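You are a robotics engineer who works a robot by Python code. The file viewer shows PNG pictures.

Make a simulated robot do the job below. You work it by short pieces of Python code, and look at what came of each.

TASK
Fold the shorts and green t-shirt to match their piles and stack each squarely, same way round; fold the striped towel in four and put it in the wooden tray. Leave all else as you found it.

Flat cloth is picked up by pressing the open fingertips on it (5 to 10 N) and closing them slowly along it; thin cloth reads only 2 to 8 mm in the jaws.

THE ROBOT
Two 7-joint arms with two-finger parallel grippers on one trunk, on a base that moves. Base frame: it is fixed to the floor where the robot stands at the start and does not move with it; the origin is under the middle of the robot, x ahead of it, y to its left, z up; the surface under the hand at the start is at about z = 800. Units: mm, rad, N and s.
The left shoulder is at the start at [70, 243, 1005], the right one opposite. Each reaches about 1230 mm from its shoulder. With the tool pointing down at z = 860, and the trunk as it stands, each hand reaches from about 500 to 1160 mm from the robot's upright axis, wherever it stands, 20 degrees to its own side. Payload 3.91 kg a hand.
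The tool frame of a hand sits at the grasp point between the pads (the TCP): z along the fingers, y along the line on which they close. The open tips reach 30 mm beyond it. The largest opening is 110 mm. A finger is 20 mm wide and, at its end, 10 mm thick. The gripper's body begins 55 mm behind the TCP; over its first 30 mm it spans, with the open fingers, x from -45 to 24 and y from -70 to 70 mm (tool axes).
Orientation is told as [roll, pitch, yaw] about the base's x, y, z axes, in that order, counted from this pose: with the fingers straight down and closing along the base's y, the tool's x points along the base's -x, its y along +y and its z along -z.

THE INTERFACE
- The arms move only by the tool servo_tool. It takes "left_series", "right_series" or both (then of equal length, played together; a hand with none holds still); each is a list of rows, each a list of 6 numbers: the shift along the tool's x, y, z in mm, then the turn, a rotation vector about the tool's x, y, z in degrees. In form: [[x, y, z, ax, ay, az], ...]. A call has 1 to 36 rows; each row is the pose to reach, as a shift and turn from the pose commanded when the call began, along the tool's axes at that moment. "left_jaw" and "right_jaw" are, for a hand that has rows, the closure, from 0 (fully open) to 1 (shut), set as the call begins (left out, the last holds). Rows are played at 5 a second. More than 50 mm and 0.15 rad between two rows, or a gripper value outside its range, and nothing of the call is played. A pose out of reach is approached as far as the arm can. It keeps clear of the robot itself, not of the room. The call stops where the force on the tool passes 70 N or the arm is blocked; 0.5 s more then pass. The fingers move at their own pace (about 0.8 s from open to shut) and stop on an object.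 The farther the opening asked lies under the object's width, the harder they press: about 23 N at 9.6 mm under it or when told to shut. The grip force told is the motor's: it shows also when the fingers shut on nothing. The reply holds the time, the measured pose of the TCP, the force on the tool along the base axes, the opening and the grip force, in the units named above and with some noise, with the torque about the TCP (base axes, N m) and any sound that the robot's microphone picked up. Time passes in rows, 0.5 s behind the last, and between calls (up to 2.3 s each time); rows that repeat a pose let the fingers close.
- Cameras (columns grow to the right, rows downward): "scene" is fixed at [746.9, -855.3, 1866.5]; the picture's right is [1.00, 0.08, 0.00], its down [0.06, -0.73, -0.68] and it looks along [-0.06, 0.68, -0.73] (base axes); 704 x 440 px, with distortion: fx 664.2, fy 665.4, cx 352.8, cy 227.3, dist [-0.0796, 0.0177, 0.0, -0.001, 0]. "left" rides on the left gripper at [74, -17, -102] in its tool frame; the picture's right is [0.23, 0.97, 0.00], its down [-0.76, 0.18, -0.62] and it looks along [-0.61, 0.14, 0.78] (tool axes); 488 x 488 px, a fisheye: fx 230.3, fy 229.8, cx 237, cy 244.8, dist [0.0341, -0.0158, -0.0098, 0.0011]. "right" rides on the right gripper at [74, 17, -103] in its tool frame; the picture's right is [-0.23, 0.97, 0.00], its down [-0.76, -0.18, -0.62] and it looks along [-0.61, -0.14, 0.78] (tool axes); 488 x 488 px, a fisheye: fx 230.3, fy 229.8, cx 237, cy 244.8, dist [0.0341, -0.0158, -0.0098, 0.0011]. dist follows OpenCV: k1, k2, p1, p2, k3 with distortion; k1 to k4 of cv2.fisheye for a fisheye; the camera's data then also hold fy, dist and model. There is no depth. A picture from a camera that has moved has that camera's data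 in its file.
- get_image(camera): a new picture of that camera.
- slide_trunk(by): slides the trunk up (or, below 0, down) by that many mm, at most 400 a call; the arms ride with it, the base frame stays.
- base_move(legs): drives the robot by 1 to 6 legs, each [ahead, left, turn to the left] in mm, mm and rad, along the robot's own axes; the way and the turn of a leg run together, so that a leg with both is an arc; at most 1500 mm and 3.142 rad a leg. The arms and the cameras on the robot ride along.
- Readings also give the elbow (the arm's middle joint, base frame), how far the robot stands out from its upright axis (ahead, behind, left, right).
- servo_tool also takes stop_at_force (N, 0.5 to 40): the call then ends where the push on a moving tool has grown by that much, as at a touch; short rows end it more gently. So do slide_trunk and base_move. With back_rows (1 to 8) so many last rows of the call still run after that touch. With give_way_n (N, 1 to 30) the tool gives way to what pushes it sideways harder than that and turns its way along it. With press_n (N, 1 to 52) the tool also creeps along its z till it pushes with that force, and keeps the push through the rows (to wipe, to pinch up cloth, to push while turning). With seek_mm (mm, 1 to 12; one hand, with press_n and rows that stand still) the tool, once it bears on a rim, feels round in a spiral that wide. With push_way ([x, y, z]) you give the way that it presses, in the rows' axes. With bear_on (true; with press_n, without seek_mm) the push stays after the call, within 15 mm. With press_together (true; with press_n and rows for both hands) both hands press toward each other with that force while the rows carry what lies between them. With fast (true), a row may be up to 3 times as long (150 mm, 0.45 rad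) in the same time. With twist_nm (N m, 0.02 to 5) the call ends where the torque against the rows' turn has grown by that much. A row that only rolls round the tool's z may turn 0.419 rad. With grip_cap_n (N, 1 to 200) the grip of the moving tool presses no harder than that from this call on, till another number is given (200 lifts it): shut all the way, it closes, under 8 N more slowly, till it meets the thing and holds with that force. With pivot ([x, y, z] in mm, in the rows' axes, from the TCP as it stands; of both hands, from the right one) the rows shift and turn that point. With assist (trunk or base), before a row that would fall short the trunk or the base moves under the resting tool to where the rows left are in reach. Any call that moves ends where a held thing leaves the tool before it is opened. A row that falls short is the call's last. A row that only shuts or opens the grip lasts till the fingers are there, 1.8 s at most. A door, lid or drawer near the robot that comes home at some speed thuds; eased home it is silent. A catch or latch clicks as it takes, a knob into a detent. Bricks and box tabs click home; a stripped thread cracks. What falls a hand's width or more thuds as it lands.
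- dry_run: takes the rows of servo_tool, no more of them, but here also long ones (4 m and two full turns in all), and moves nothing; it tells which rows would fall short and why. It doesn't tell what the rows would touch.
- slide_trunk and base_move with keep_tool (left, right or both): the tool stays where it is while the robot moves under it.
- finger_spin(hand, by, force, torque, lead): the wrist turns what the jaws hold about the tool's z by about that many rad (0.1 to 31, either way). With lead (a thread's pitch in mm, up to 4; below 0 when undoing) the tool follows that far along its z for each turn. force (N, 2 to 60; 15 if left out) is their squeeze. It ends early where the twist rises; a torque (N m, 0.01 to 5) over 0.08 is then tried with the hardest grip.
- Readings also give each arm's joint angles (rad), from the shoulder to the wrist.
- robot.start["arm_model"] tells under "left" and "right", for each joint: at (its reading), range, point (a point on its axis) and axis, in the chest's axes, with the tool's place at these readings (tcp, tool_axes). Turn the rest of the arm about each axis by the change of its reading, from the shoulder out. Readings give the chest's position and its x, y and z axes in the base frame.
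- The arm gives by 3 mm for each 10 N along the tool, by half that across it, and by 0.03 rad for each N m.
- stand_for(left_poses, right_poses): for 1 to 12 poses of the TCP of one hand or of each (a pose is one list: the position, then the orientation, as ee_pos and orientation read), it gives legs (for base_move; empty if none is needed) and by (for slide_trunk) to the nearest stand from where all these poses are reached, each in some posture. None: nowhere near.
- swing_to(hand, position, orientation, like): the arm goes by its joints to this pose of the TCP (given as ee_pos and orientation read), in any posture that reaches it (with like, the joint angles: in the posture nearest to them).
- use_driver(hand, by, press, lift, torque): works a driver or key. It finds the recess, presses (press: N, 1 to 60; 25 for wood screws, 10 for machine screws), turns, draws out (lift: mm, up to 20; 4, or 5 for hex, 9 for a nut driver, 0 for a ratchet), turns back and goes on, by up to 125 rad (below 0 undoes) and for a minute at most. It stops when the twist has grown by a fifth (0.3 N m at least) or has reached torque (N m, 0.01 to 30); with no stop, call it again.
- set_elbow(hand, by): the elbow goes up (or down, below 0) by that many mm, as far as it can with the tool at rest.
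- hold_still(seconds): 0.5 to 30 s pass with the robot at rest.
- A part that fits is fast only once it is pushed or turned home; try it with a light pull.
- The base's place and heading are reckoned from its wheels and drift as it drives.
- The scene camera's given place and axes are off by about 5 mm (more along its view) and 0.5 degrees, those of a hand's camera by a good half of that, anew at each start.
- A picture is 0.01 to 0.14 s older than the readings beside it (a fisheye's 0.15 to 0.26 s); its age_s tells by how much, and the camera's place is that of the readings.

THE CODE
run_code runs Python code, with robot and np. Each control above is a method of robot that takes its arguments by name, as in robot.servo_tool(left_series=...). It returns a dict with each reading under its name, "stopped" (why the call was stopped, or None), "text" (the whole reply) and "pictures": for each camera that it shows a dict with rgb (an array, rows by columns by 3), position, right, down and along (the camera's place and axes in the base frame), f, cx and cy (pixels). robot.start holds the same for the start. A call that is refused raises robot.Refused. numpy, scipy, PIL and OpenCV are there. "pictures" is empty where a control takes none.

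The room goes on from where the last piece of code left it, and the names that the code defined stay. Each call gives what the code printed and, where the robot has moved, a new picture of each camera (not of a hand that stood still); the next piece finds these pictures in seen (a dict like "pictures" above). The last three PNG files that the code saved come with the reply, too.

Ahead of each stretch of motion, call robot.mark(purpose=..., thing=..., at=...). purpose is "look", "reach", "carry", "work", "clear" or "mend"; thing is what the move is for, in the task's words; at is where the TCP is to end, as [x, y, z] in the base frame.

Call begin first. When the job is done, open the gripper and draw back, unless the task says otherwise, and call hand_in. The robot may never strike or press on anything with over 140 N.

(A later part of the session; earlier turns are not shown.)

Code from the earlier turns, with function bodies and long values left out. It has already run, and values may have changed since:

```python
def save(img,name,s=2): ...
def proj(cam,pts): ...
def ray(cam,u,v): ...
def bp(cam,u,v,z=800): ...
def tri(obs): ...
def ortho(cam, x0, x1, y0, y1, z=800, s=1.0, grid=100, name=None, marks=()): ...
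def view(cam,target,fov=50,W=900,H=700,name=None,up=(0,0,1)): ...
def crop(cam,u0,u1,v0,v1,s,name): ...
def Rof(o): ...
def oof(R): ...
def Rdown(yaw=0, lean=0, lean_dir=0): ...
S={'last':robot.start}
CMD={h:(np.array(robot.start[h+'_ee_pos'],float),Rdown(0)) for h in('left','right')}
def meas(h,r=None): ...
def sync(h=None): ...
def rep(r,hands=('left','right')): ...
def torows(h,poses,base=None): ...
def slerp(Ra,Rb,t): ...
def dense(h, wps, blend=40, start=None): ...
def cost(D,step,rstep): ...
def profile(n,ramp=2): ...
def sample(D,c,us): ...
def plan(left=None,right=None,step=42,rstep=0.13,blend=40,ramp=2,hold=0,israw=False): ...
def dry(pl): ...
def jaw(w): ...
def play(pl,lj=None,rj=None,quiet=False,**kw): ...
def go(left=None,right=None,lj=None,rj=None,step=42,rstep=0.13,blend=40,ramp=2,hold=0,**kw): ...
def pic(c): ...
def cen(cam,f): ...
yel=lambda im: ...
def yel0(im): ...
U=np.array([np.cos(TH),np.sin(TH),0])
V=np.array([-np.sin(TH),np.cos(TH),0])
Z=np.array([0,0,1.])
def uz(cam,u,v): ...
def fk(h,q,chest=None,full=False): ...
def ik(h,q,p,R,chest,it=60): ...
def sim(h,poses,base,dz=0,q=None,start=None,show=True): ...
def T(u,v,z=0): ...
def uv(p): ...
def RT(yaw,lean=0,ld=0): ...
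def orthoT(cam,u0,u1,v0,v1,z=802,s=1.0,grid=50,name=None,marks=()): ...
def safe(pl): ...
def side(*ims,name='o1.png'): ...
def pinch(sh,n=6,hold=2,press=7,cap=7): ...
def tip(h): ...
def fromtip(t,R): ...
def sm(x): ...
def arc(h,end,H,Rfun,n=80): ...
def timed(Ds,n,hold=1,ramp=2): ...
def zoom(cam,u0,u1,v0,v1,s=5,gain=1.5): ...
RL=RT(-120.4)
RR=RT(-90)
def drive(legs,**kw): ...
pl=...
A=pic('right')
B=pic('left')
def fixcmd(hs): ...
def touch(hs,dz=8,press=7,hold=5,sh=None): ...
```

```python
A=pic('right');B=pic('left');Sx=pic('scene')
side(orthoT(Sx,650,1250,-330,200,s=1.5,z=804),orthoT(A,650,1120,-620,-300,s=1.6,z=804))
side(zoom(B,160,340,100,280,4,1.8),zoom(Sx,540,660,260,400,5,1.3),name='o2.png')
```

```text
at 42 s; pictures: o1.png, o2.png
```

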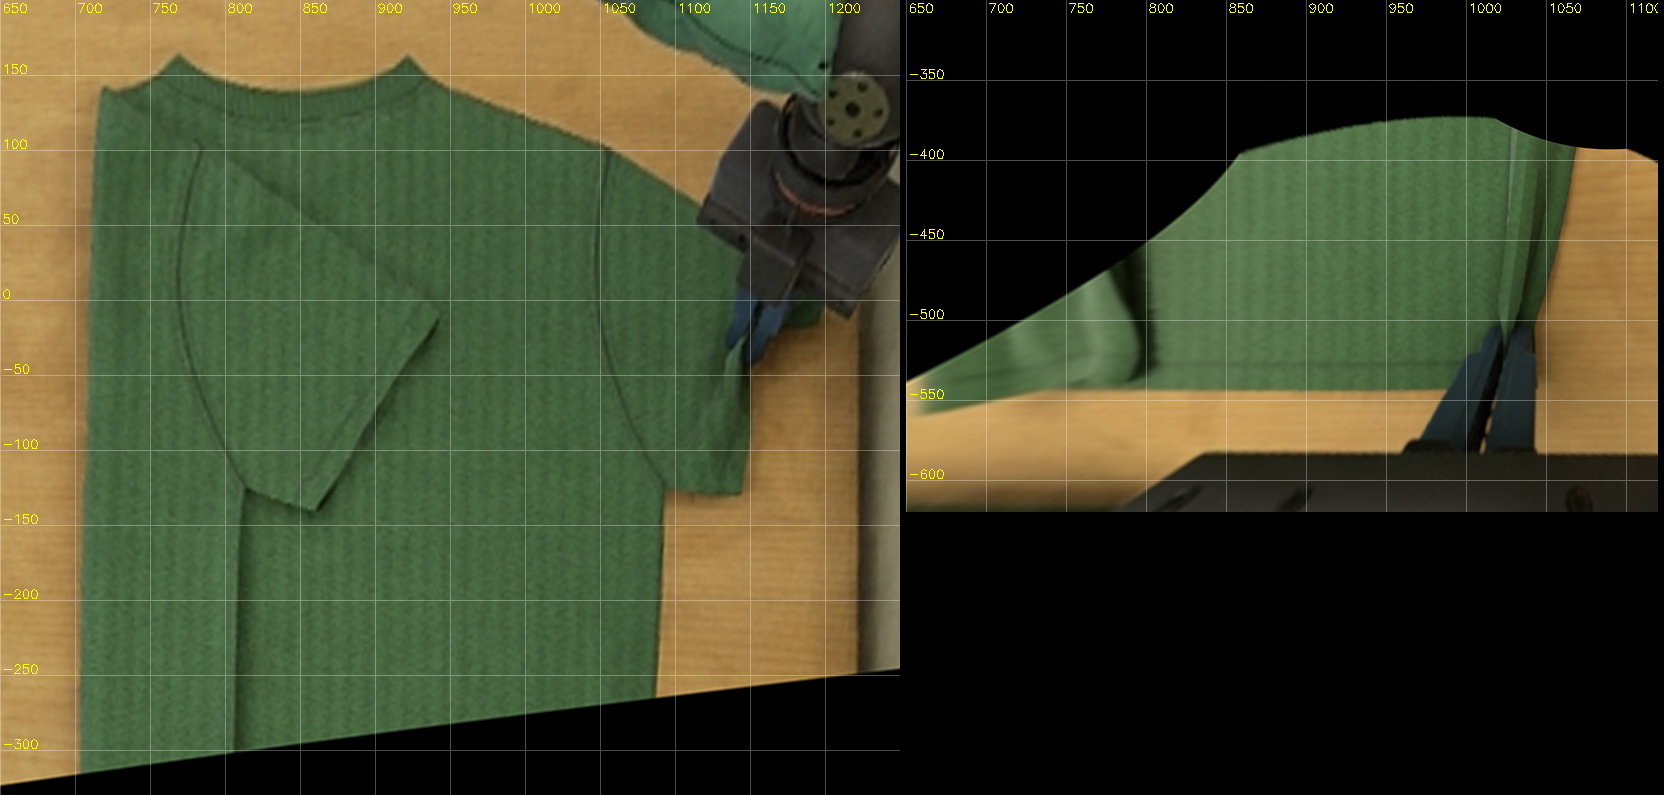

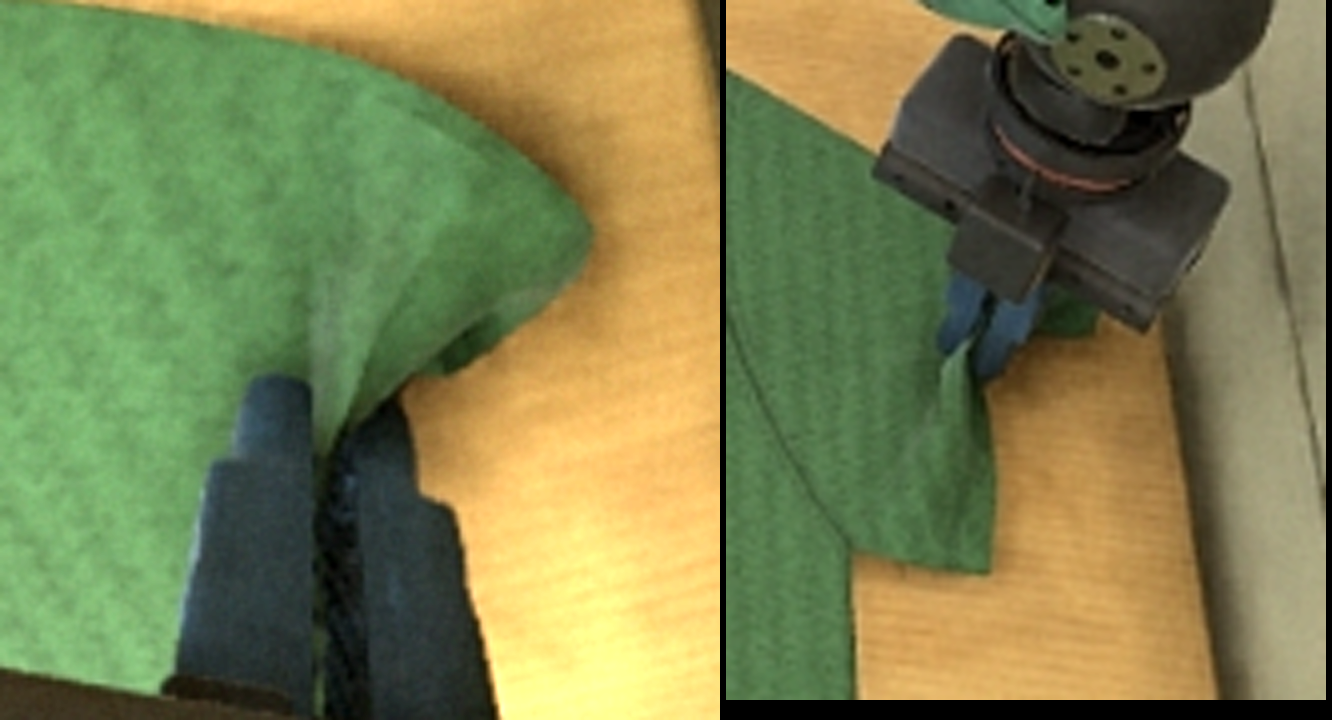

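```python
DL=arc('left',T(819,-31,822),122,lambda s:RT(-122.3+64.6*sm(s),15*sm((s-.35)/.65),32.3))
DR=arc('right',T(921,-515,818),36,lambda s:RT(-90,15*sm((s-.35)/.65),0))
pl=safe(timed({'left':DL,'right':DR},20,hold=0))
robot.mark(purpose='work',thing='green t-shirt, far side fold',at=list(DL[-1][0]))
r=play(pl,lj=0,rj=0,grip_cap_n=200)
A=pic('right');B=pic('left');Sx=pic('scene')
side(orthoT(Sx,650,1100,-330,200,s=1.5,z=804),orthoT(A,650,1120,-620,-300,s=1.6,z=804))
```

```text
t=46.8 stop=None
  left p=[808.4 -81.1 850.6] o=[ 14.9   0.  -61.1] F=[-0.3  0.1  0. ] w=4.3 g=23.1 err=[-0.7  0.8 -0.4]
  right p=[ 882.2 -567.4  845.6] o=[ 14.7   0.  -93.4] F=[-0.6  0.5 -0.1] w=4.1 g=6.2 err=[ 0.1 -0.7 -1.4]
  > left joints allow a turn about the tool's z of: [3.142, -2.967]
  > right joints allow a turn about the tool's z of: [3.491, -2.443]
at 47 s; pictures: scene, right, left, o1.png
```

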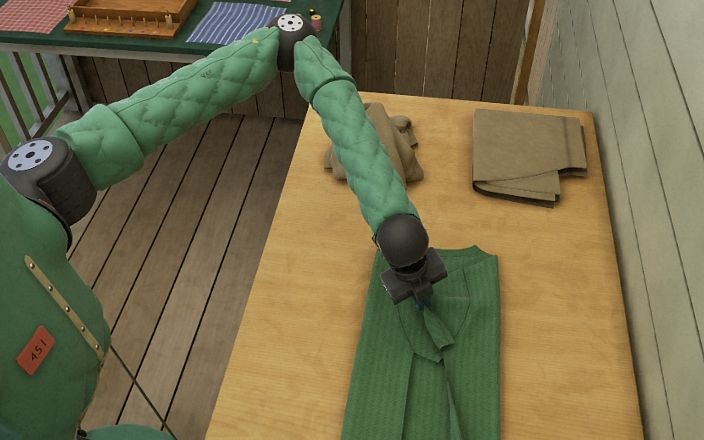

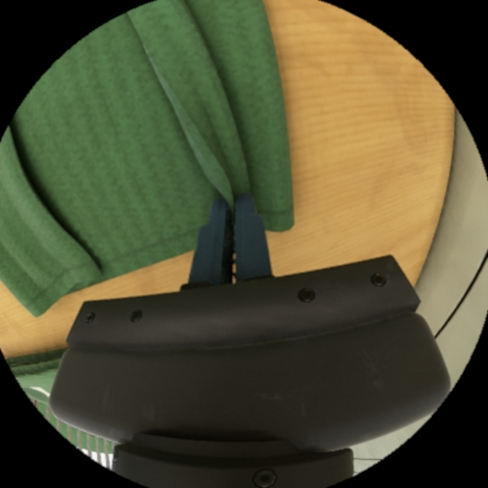

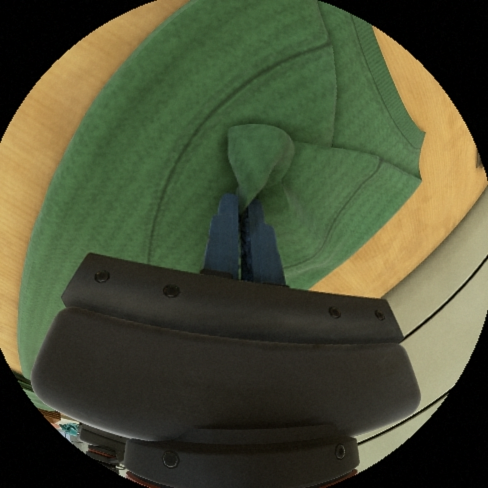

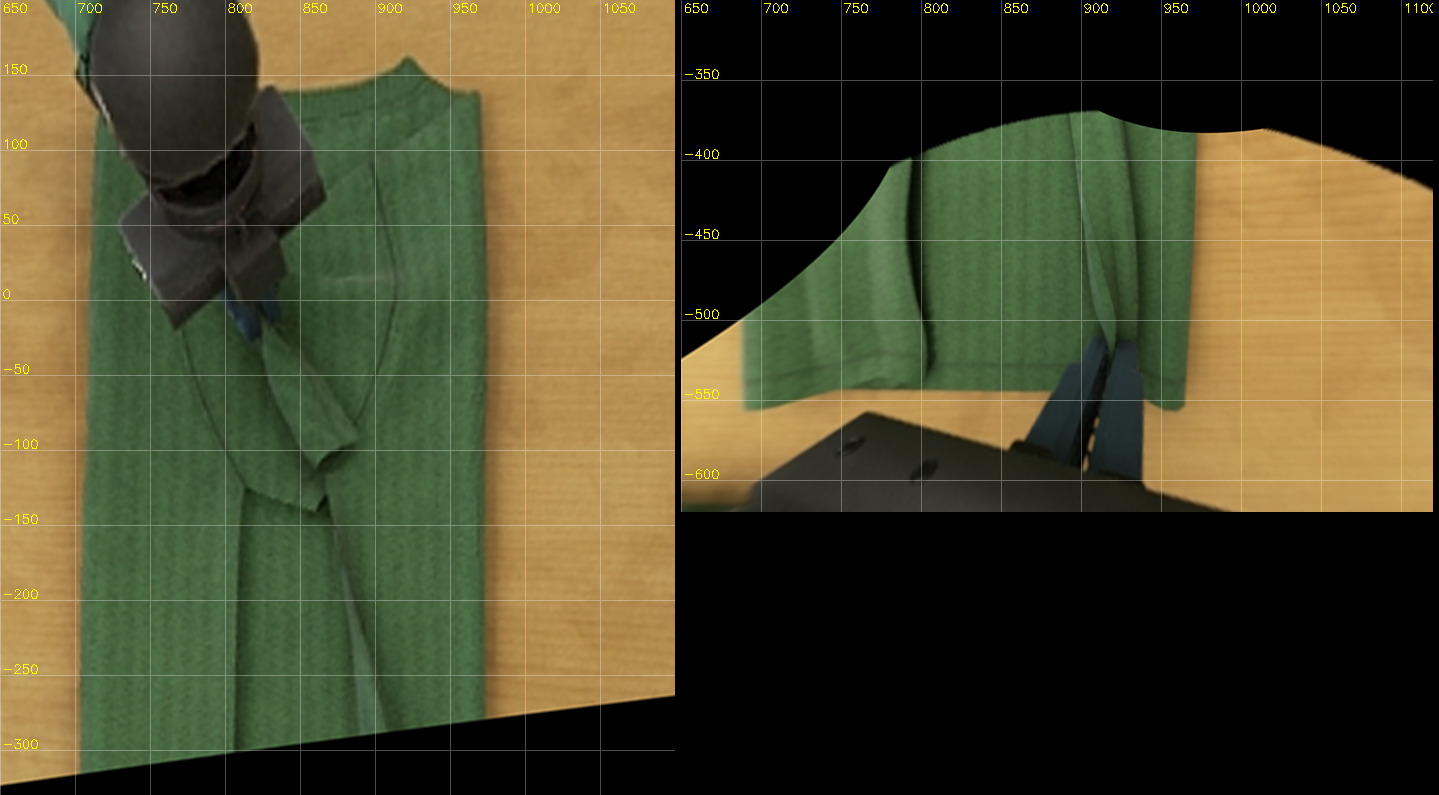

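```python
robot.mark(purpose='clear',thing='green t-shirt, far side fold',at=list(T(740,-85,920)))
RL=RT(-57.7);RR=RT(-90);dL=T(-.845,-.535)
a=T(823,-29,846);b=T(925,-515,841.5)
pl1=plan(left=[(a,RL)],right=[(b,RR)],rstep=.1,ramp=0,hold=1)
pl2={'left':dense('left',[(a+dL*88,RL),(a+dL*100+[0,0,85],RL)],12,start=(a,RL)),'right':dense('right',[(b-U*82,RR),(b-U*92+[0,0,85],RR)],12,start=(b,RR))}
pl2=plan(pl2['left'],pl2['right'],step=17,israw=True,hold=1)
pl={h:pl1[h]+pl2[h] for h in pl1}
r=play(safe(pl),lj=44,rj=44)
A=pic('right');B=pic('left');Sx=pic('scene')
side(orthoT(B,650,1050,-300,200,s=1.6,z=808),orthoT(A,650,1050,-620,-300,s=1.8,z=806))
```

```text
t=50.7 stop=None
  left p=[ 732.5 -123.8  930.9] o=[  0.    0.2 -61.2] F=[ 0.1 -0.2 -0.1] w=44.2 g=0.1 err=[-0.   1.1 -0.1]
  right p=[ 801.8 -563.3  924.5] o=[ -0.1   0.  -93.3] F=[ 0.1  0.5 -0.1] w=44.1 g=0.0 err=[-0.2 -1.2 -2. ]
  > left joints allow a turn about the tool's z of: [2.967, -2.793]
  > right joints allow a turn about the tool's z of: [3.491, -2.443]
at 51 s; pictures: scene, right, left, o1.png
```

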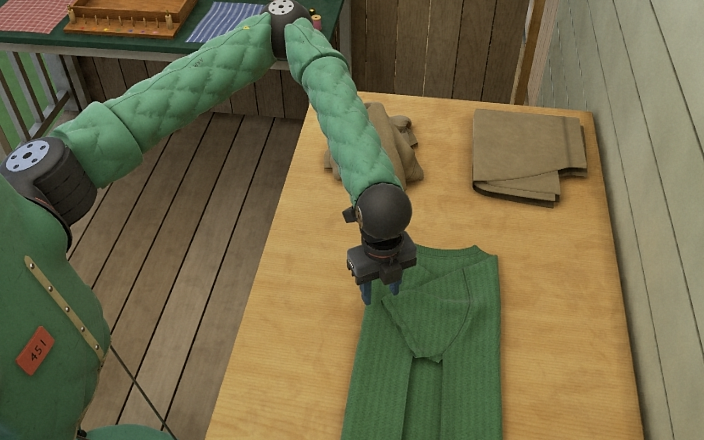

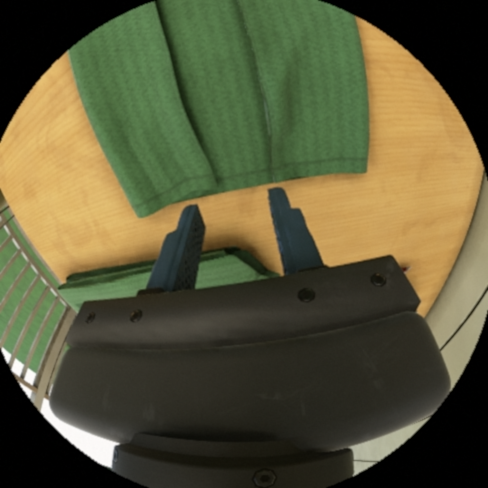

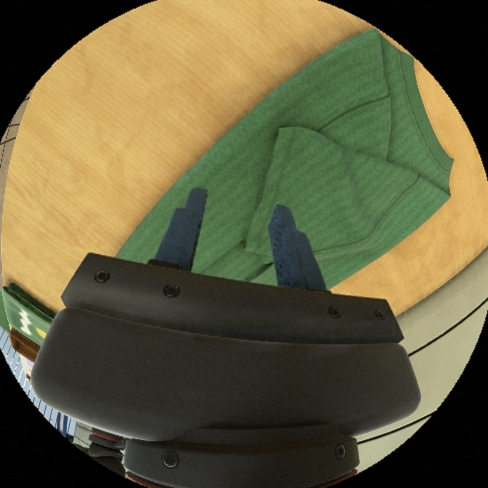

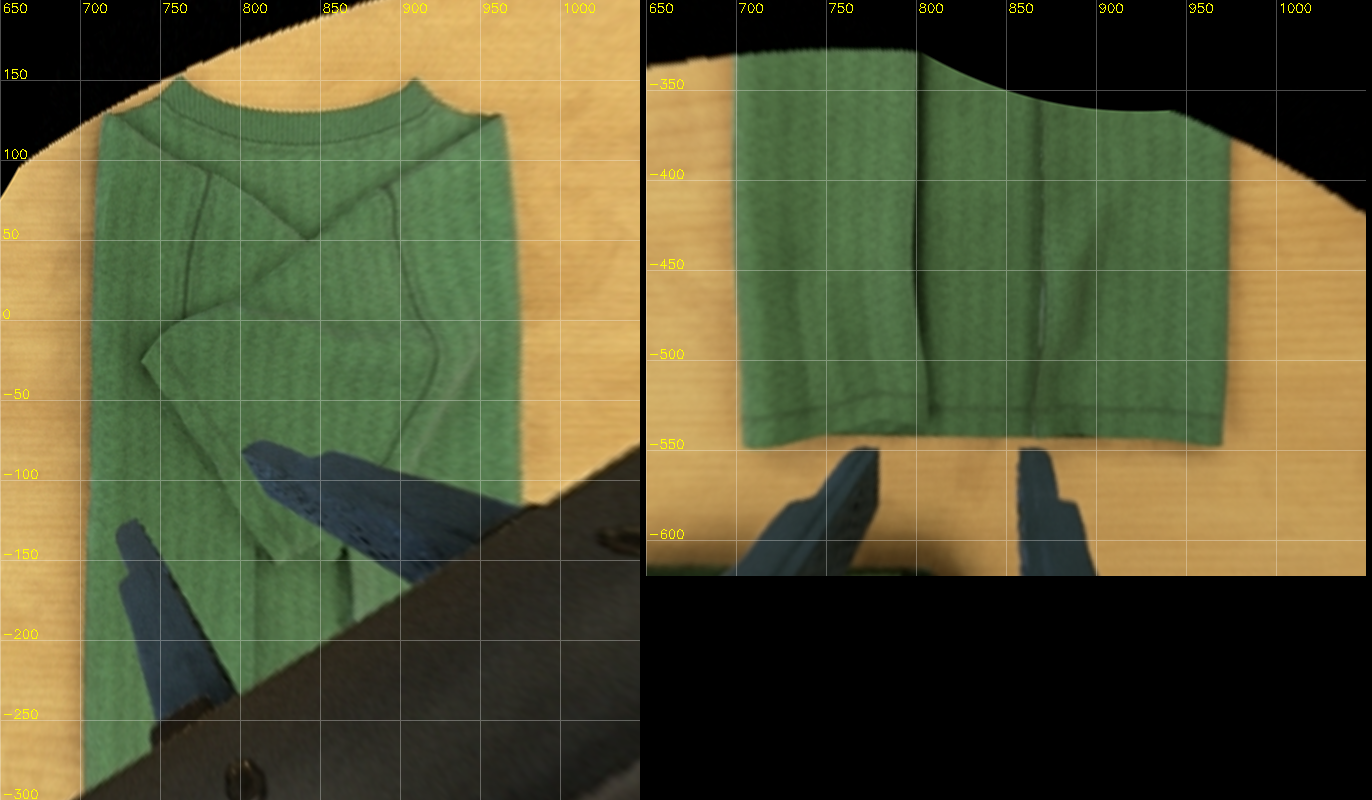

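```python
def simpair(PL,PR,base,dz=0,qs=None):
    qL,qR=qs or (None,None)
    ch=(np.array([base[0]+7.5,base[1],S['last']['chest position'][2]+dz]),np.eye(3))
    for a,b in zip(PL,PR):
        qL=sim('left',[a],base,dz,qL);qR=sim('right',[b],base,dz,qR)
        pl_=fk('left',qL,ch,True)[2];pr_=fk('right',qR,ch,True)[2]
        s=np.linspace(0,1,20)[:,None]
        A_=pl_[3]+s*(pl_[5]-pl_[3]);B_=pr_[3]+s*(pr_[5]-pr_[3])
        print('   forearm gap %.0f'%np.linalg.norm(A_[:,None]-B_[None],axis=2).min())
    return qL,qR
R180=RT(-180)
for b in([70,-200],):
    qs=simpair([(T(944,-510,832),R180),(T(944,-200,1080),R180),(T(944,75,850),RT(-180,15,-90)),(T(944,-50,1200),RT(-170))],[(T(730,-510,832),R180),(T(730,-200,1080),R180),(T(730,75,850),RT(-180,15,-90)),(T(730,-50,1200),RT(-170))],b)
qs=simpair([(np.array([490,-680,1160]),RT(-90)),(np.array([740,-680,880]),RT(-90,15,180))],[(np.array([490,-890,1160]),RT(-90)),(np.array([740,-890,880]),RT(-90,15,180))],[-40,-700],0,qs)
```

```text
left [ 913. -563.  832.] err 0 0.00 [ 1.53 -0.27 -1.71  0.84  1.64 -1.45 -2.09] margin 0.13 j2 elbow [ 651. -136. 1084.]
right [ 699. -551.  832.] err 0 0.00 [ 1.71  1.18 -1.9   2.14 -1.63  1.37  1.01] margin 0.38 j4 elbow [ 378. -928. 1128.]
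   forearm gap 178
left [ 931. -254. 1080.] err 0 0.00 [ 1.8   0.29 -1.6   1.36  1.78 -1.66 -2.13] margin 0.35 j6 elbow [ 654.  165. 1225.]
right [ 717. -242. 1080.] err 0 0.00 [ 1.93  0.61 -1.66  1.99 -1.24  1.56  1.42] margin 0.45 j6 elbow [ 573. -723. 1269.]
   forearm gap 174
left [947.  21. 850.] err 0 0.00 [ 1.51  0.76 -1.6   1.52  1.74 -1.33 -2.47] margin 0.54 j7 elbow [ 557.  388. 1078.]
right [733.  33. 850.] err 0 0.00 [ 1.73 -0.02 -1.88  1.57 -1.39  1.53  1.59] margin 0.38 j2 elbow [ 674. -395. 1183.]
   forearm gap 128
left [ 940. -104. 1200.] err 0 0.00 [ 1.92  0.47 -1.58  1.36  1.85 -1.79 -2.11] margin 0.22 j6 elbow [ 606.  257. 1279.]
right [ 726.  -92. 1200.] err 0 0.00 [ 2.02  0.32 -1.56  1.72 -1.11  1.65  1.3 ] margin 0.35 j6 elbow [ 609. -577. 1339.]
   forearm gap 155
left [ 490. -680. 1160.] err 0 0.00 [ 2.17  0.59 -1.68  2.14  2.12 -1.51 -0.13] margin 0.37 j4 elbow [ 416. -184. 1369.]
right [ 490. -890. 1160.] err 0 0.00 [ 1.92  0.94 -1.39  2.24 -1.11  1.79 -0.14] margin 0.22 j6 elbow [  353. -1358.  1231.]
   forearm gap 210
left [ 740. -680.  880.] err 0 0.00 [ 1.73  0.43 -1.88  1.58  1.96 -1.47 -0.56] margin 0.53 j6 elbow [ 531. -264. 1179.]
right [ 740. -890.  880.] err 0 0.00 [ 1.59  0.73 -1.67  1.67 -1.34  1.63 -0.57] margin 0.38 j6 elbow [  458. -1273.  1111.]
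   forearm gap 210
at 51 s; pictures: none, as the robot has not moved
```

```python
robot.mark(purpose='reach',thing='green t-shirt, hem',at=list(T(942,-510,856)))
drive([[-8,112,0]])
pl=safe(plan(left=[(T(930,-270,935),RT(-130)),(T(942,-500,900),R180),(T(942,-510,858),R180)],right=[(T(732,-490,905),R180),(T(732,-510,858),R180)],hold=1,blend=50))
r=play(pl,lj=50,rj=50)
A=pic('right');B=pic('left')
side(orthoT(A,660,860,-620,-400,s=3,z=808,marks=[uv(meas('right')[0])]),orthoT(B,830,1030,-620,-400,s=3,z=808,marks=[uv(meas('left')[0])]))
```

```text
t=52.0 stop=None
  left p=[724.9 -16.8 931.5] o=[  0.    0.1 -61.2] F=[ 0.3  0.2 -0.1] w=44.2 g=0.1 err=[0. 0. 0.]
  right p=[ 794.4 -455.6  923.2] o=[ -0.2   0.2 -93.3] F=[0.3 0.  0.1] w=44.1 g=0.0 err=[0. 0. 0.]
  base [70.7, -218.4, 0.005]
t=57.2 stop=None
  left p=[ 911.5 -560.1  858.7] o=[0.000e+00 1.000e-01 1.768e+02] F=[-0.2  0.2  0. ] w=50.3 g=0.1 err=[0.4 3.3 0.7]
  right p=[ 701.1 -548.4  859.2] o=[  0.3   0.  176.7] F=[0.1 0.5 0.1] w=50.1 g=0.1 err=[-0.3  2.9  1.2]
  > left joints allow a turn about the tool's z of: [0.873, -5.061]
  > right joints allow a turn about the tool's z of: [1.92, -4.014]
at 57 s; pictures: scene, right, left, o1.png
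```

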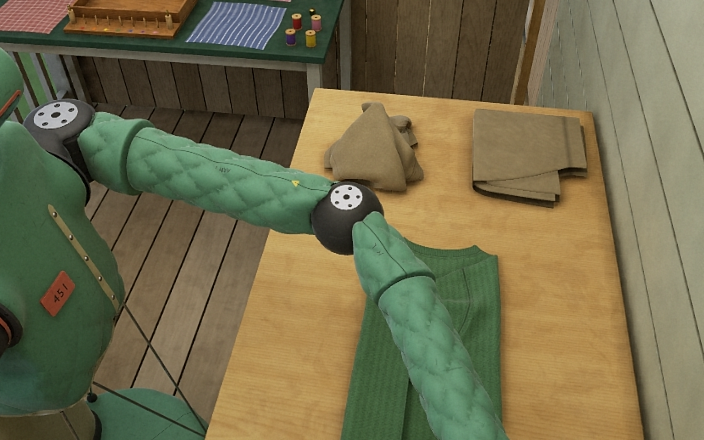

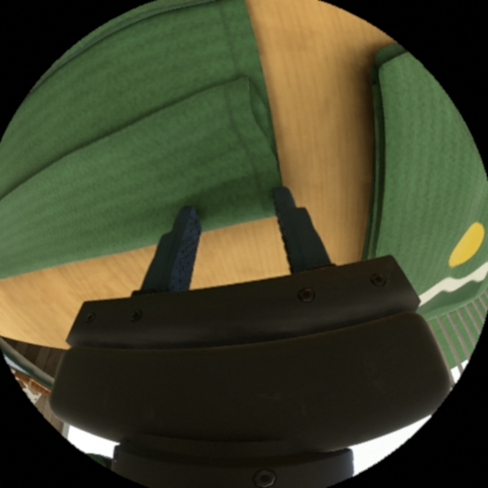

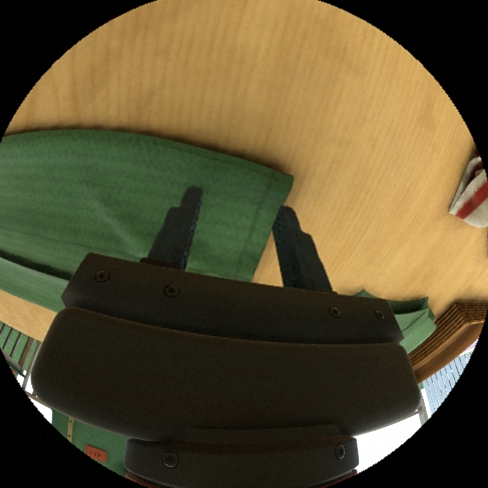

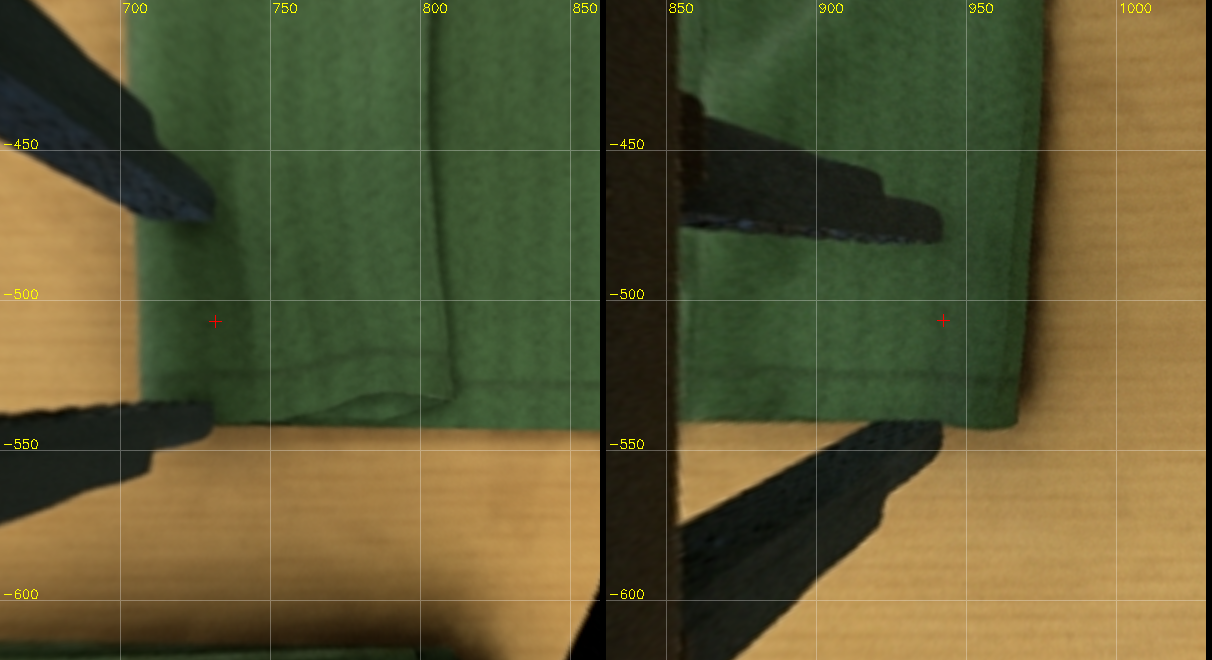

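```python
robot.mark(purpose='reach',thing='green t-shirt, hem',at=list(T(942,-507,834)))
r=touch(['left','right'],dz=16,sh={'left':V*3,'right':V*3})
robot.mark(purpose='work',thing='green t-shirt, cross fold',at=list(T(942,-487,834)))
r=pinch({'left':V*20,'right':V*20},n=4,hold=4,cap=30);fixcmd(['left','right'])
print(uv(tip('left')),uv(tip('right')))
```

```text
t=58.8 stop=None
  left p=[ 911.9 -557.5  834.9] o=[1.000e-01 1.000e-01 1.768e+02] F=[-0.9  0.6  6.7] w=50.3 g=0.0 err=[ 0.6  2.9 -7.1]
  right p=[ 701.7 -544.8  834.8] o=[4.000e-01 1.000e-01 1.767e+02] F=[-0.2  0.2  6.2] w=50.0 g=0.0 err=[ 0.1  3.5 -7.2]
  > left joints allow a turn about the tool's z of: [0.873, -5.061]
  > right joints allow a turn about the tool's z of: [1.92, -4.014]
t=60.7 stop=None
  left p=[ 912.3 -537.3  834.8] o=[  0.4   0.2 176.8] F=[ 0.2 -0.9  6.1] w=8.0 g=22.7 err=[-0.8  0.2 -0.1]
  right p=[ 703.3 -525.4  834.6] o=[  0.4   0.  176.8] F=[-0.4 -1.   8.2] w=8.3 g=22.7 err=[ 0.4 -0.6 -0.2]
  > left joints allow a turn about the tool's z of: [0.873, -5.061]
  > right joints allow a turn about the tool's z of: [1.92, -4.014]
[ 941.71639098 -483.89339627] [ 732.37793939 -484.04401029]
at 61 s; pictures: scene, right, left
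```

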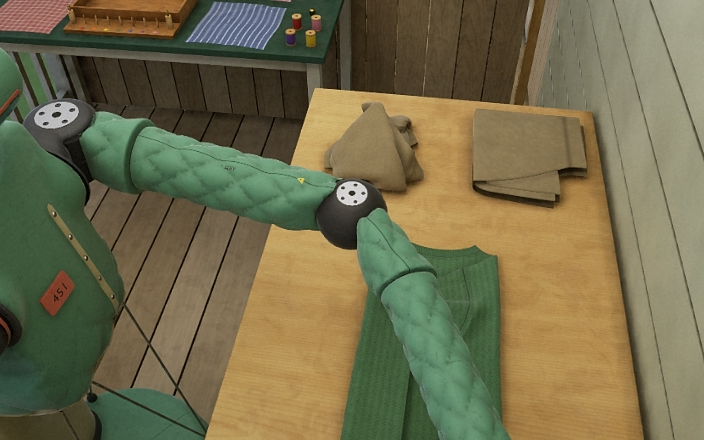

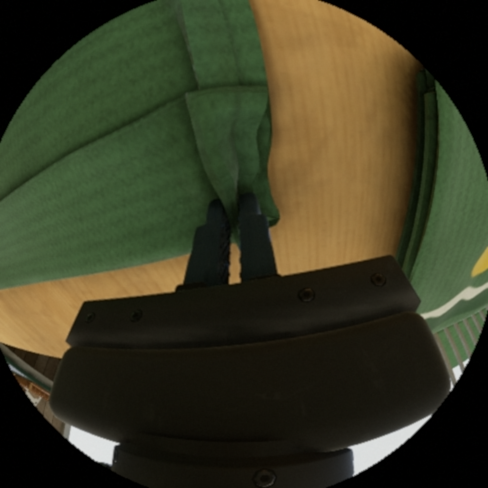

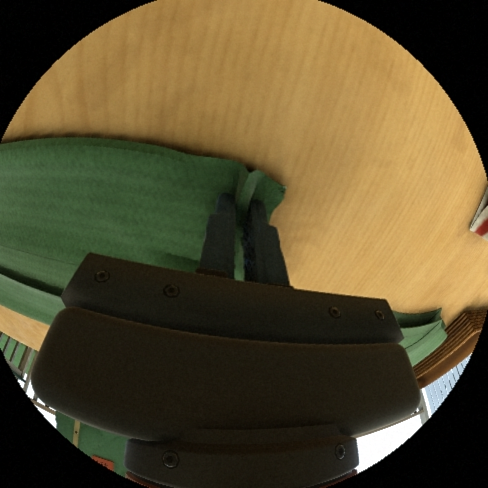

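```python
f=lambda s:RT(-180,12*sm((s-.4)/.6),-90)
DL=arc('left',T(942,68,824),205,f);DR=arc('right',T(732,68,824),205,f)
pl=safe(timed({'left':DL,'right':DR},26,hold=0))
robot.mark(purpose='work',thing='green t-shirt, cross fold',at=list(DL[-1][0]))
r=play(pl,lj=0,rj=0,grip_cap_n=200)
A=pic('right');B=pic('left');Sx=pic('scene')
side(orthoT(Sx,620,1050,-330,200,s=1.3,z=812),orthoT(A,650,1020,-250,200,s=1.5,z=808),orthoT(B,750,1050,-250,200,s=1.5,z=808))
```

```text
t=67.0 stop=None
  left p=[944.8  22.4 850.3] o=[ 12.2   0.  176.7] F=[0.1 0.4 1.5] w=7.8 g=22.2 err=[ 0.1  2.5 -3. ]
  right p=[734.8  31.9 851.7] o=[ 12.2   0.2 176.7] F=[0.1 1.4 0.9] w=7.8 g=21.6 err=[-0.3 -0.1 -1.6]
  > left joints allow a turn about the tool's z of: [0.524, -5.411]
  > right joints allow a turn about the tool's z of: [1.396, -4.538]
at 67 s; pictures: scene, right, left, o1.png
```

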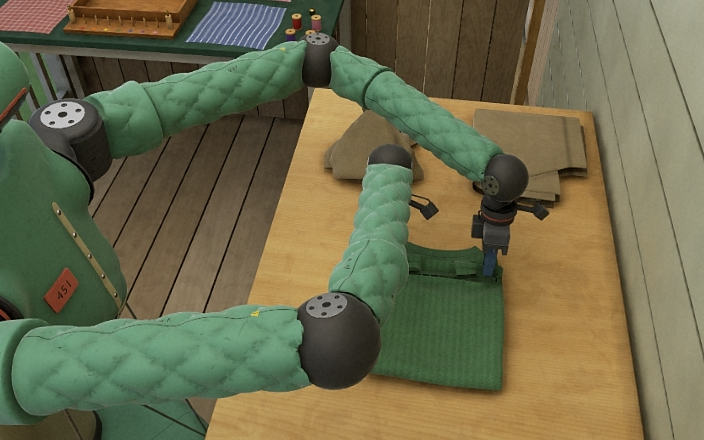

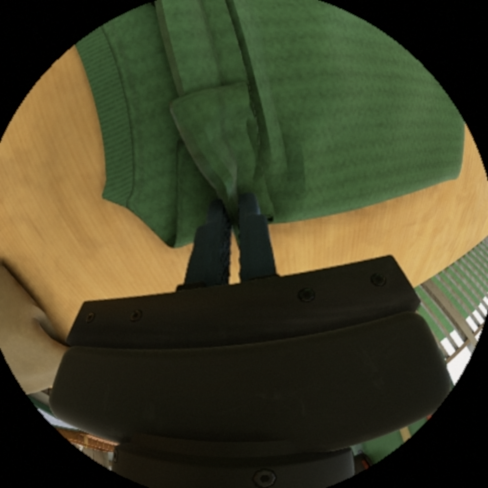

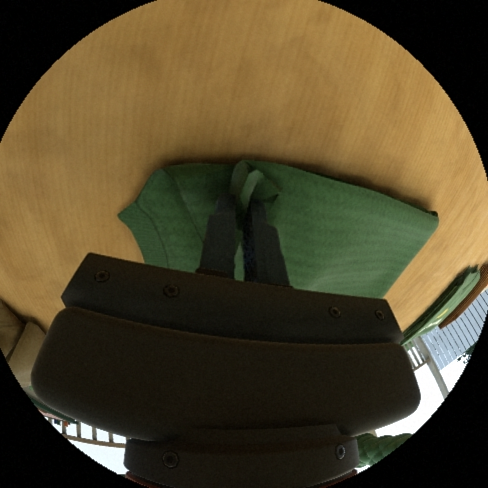

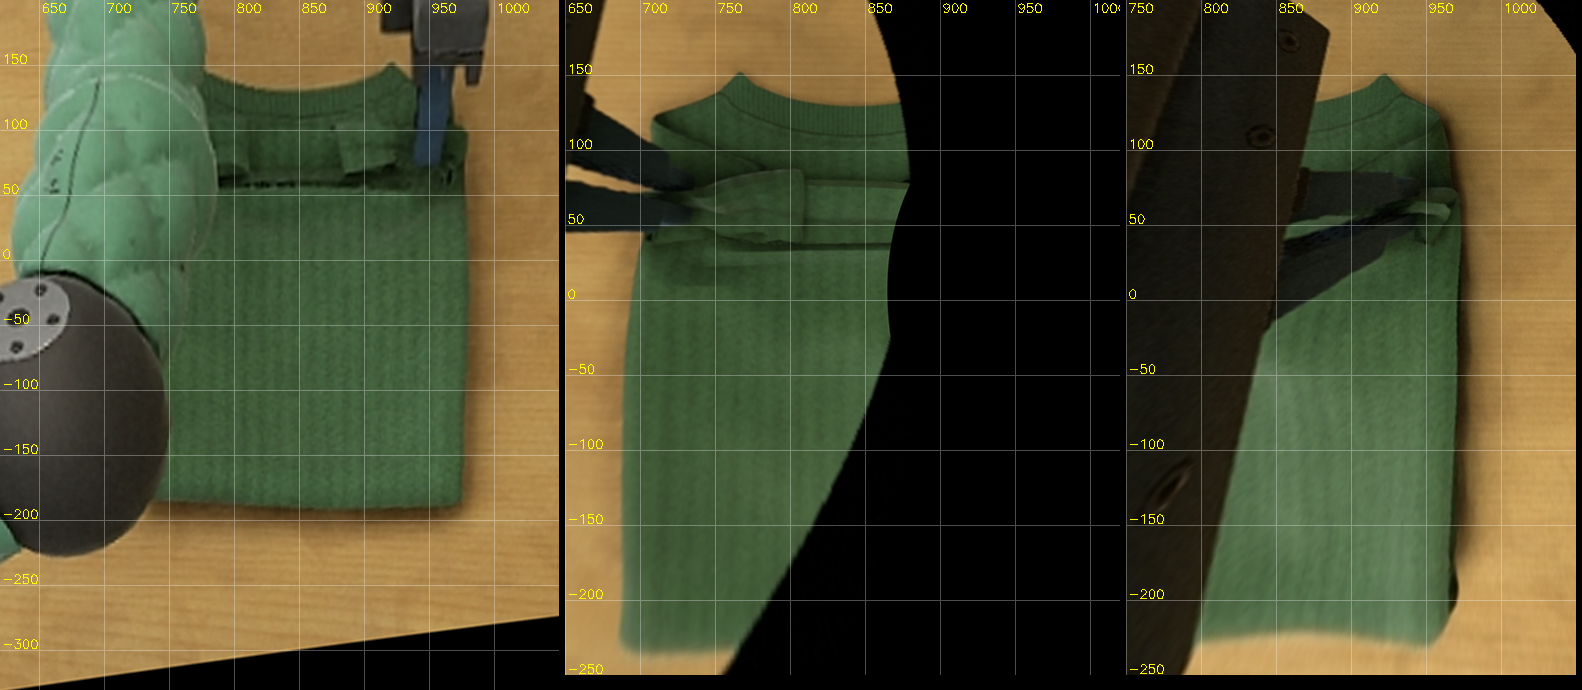

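```python
def release_stroke(spec,w=44,L=82,up=45,back=0,step=17,hold1=1):
    # spec: hand -> (start TCP, R, direction)
    pl1=plan(**{h:[(a,R)] for h,(a,R,d) in spec.items()},rstep=.1,ramp=0,hold=hold1)
    D={h:dense(h,[(a+d*L,R),(a+d*(L+8)+Z*up,R)]+([(a+d*(L+8-back)+Z*up,R)] if back else []),12,start=(a,R)) for h,(a,R,d) in spec.items()}
    pl2=plan(**D,step=step,israw=True,hold=1)
    return play(safe({h:pl1[h]+pl2[h] for h in pl1}),lj=w,rj=w)
robot.mark(purpose='work',thing='green t-shirt, smooth the hem',at=list(T(940,100,885)))
r=release_stroke({'left':(T(941,62,847),R180,V),'right':(T(733,64,847),R180,V)},w=50,L=84,up=38,back=60)
A=pic('right');B=pic('left');Sx=pic('scene')
side(orthoT(Sx,620,1050,-230,200,s=1.4,z=812),orthoT(A,670,900,-30,200,s=2.5,z=810),orthoT(B,830,1030,-30,200,s=2.5,z=810))
```

```text
t=72.0 stop=None
  left p=[944.5  39.3 882. ] o=[ 3.000e-01 -1.000e-01  1.767e+02] F=[-0.1 -0.1  0. ] w=50.0 g=0.2 err=[-0.4 -0.4 -3. ]
  right p=[737.1  53.6 883. ] o=[  0.4  -0.2 176.8] F=[0.3 0.4 0. ] w=49.6 g=0.0 err=[-0.2 -0.  -2. ]
  > left joints allow a turn about the tool's z of: [0.524, -5.411]
  > right joints allow a turn about the tool's z of: [1.396, -4.538]
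at 72 s; pictures: scene, right, left, o1.png
```

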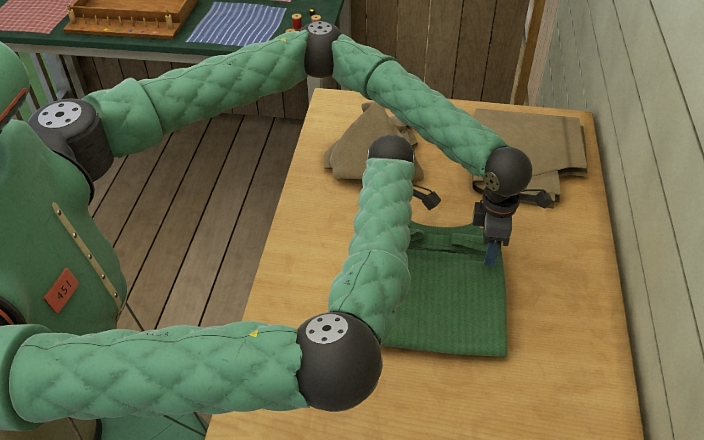

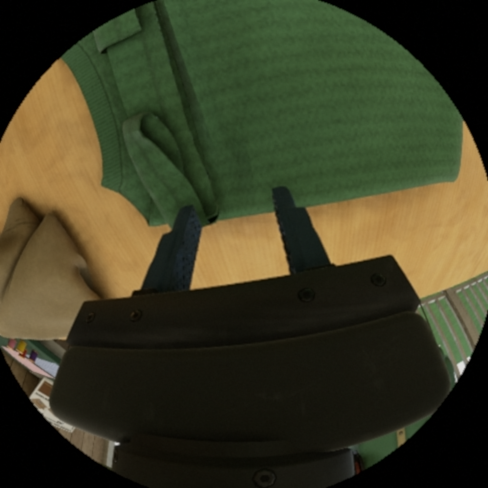

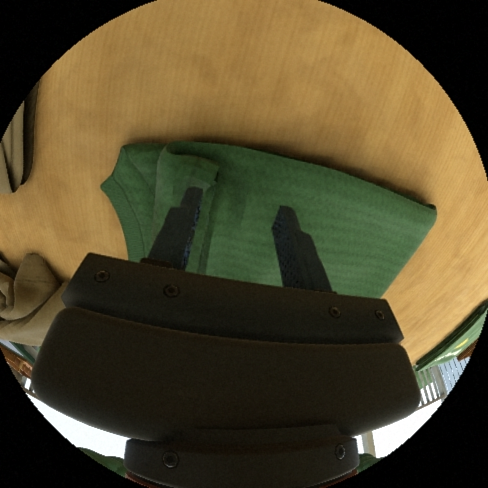

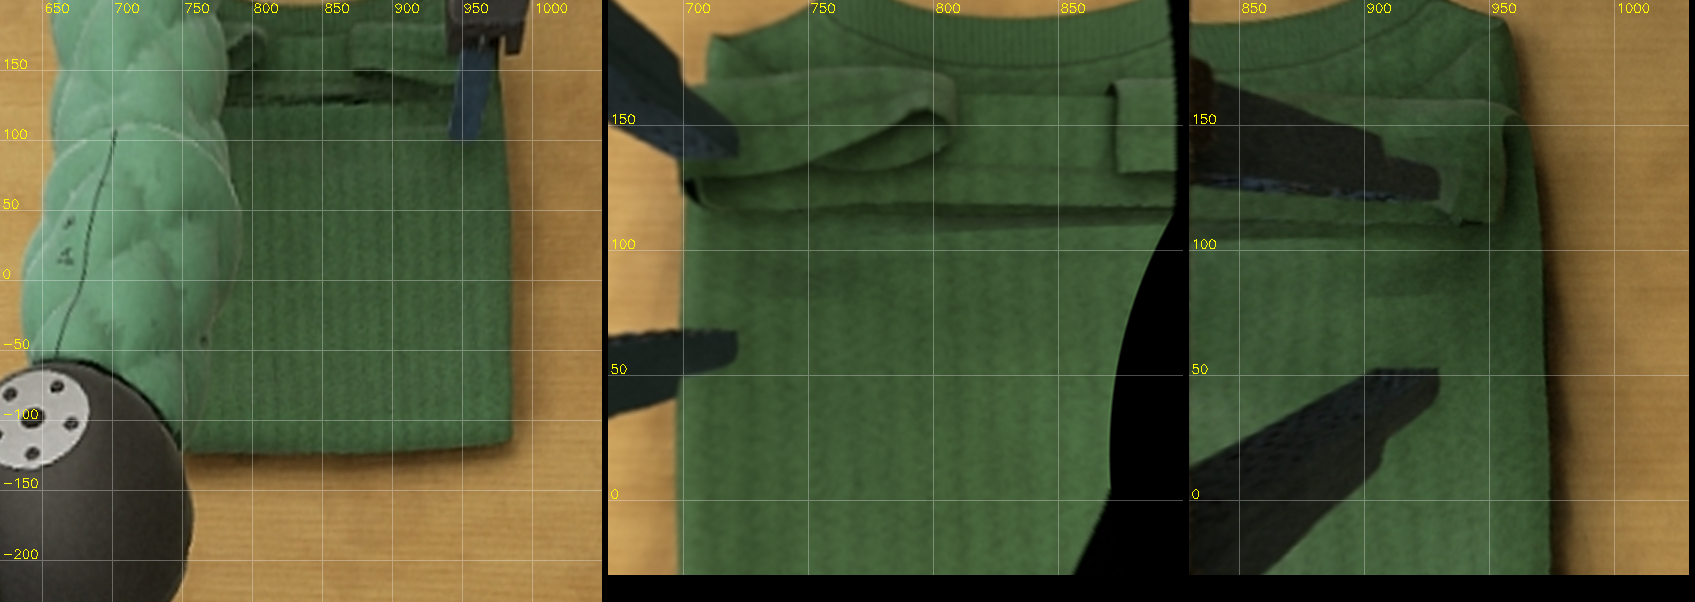

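```python
def syncp():
    for h in CMD: CMD[h]=(meas(h)[0],CMD[h][1])
syncp()
robot.mark(purpose='mend',thing='green t-shirt, curled hem',at=list(T(932,90,847)))
pl=safe(plan(left=[(T(932,90,847),R180)],right=[(T(742,94,847),R180)],step=10,hold=3))
r=play(pl,lj=4,rj=4);print([l for l in r['text'].split('\n') if 'mean' in l])
A=pic('right');B=pic('left')
side(zoom(B,100,340,100,280,3.5,1.8),zoom(A,100,340,60,280,3.5,1.8))
```

```text
t=73.9 stop=None
  left p=[935.7  36.2 846.7] o=[  0.4   0.2 176.8] F=[ 0.  -0.1  0. ] w=3.1 g=0.0 err=[ 0.1 -0.  -0.3]
  right p=[745.6  51.1 846.6] o=[  0.4   0.  176.8] F=[0.2 0.3 0. ] w=3.4 g=0.1 err=[-0.6 -0.  -0.4]
  > left joints allow a turn about the tool's z of: [0.524, -5.411]
  > right joints allow a turn about the tool's z of: [1.396, -4.538]
['left_mean force: [-0.03, 0.0, -0.02]', 'right_mean force: [0.26, 0.33, 0.03]']
at 74 s; pictures: scene, right, left, o1.png
```

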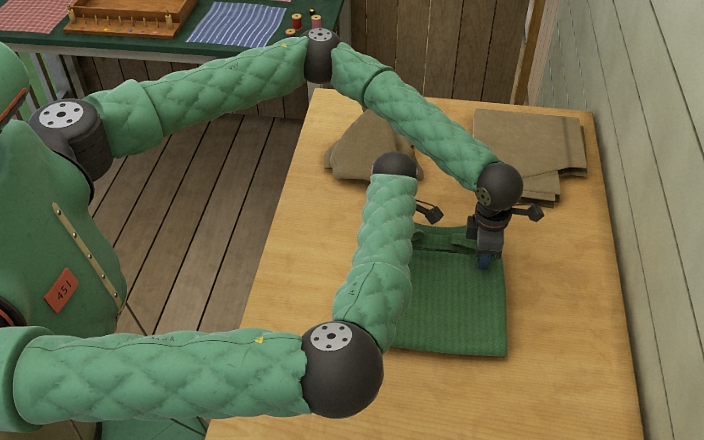

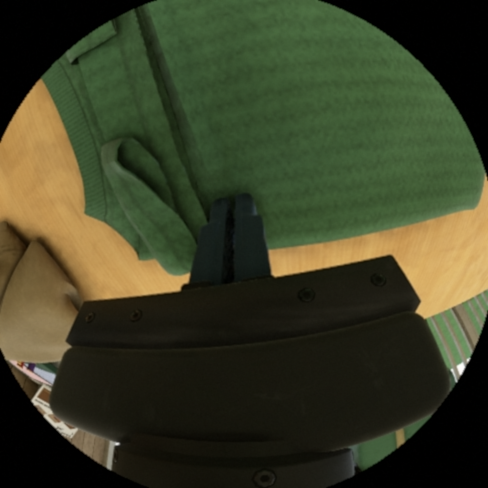

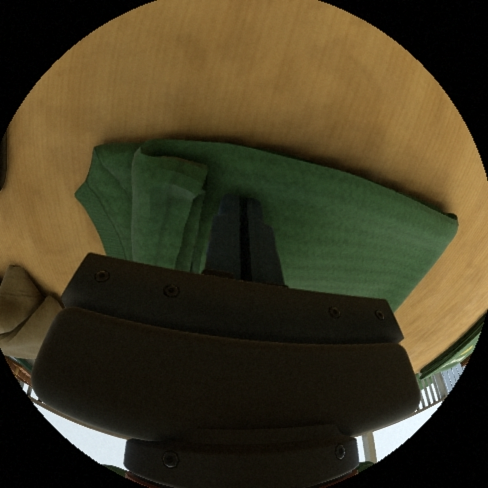

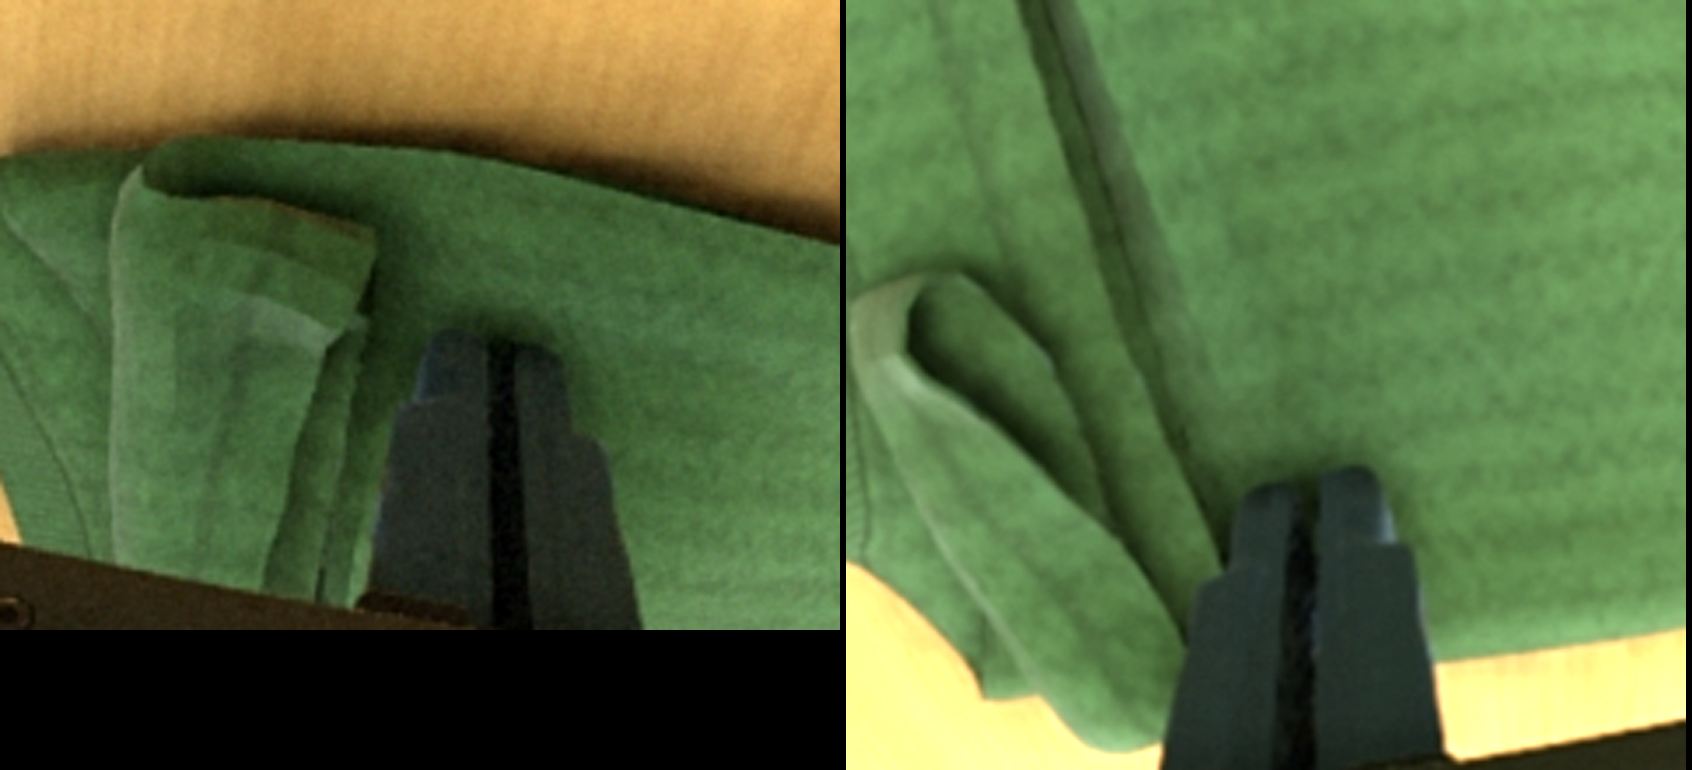

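```python
robot.mark(purpose='mend',thing='green t-shirt, curled hem',at=list(T(932,145,847)))
r=go(left=[(T(932,142,847),R180)],right=[(T(742,146,847),R180)],step=9,hold=0)
A=pic('right');B=pic('left');Sx=pic('scene')
side(zoom(B,100,340,100,280,3,1.8),zoom(A,100,340,60,280,3,1.8),orthoT(Sx,720,1050,-200,260,s=1.4,z=812))
```

```text
t=75.8 stop=None
  left p=[938.9  88.5 846.2] o=[  0.4   0.2 176.7] F=[-0.2 -0.1 -0.1] w=3.1 g=0.1 err=[ 0.3  0.4 -0.8]
  right p=[748.8 102.8 846.7] o=[  0.4   0.  176.8] F=[ 0.2  0.3 -0.2] w=3.4 g=0.0 err=[-0.4 -0.2 -0.3]
  > left joints allow a turn about the tool's z of: [0.524, -5.411]
  > right joints allow a turn about the tool's z of: [1.396, -4.538]
at 76 s; pictures: scene, right, left, o1.png
```

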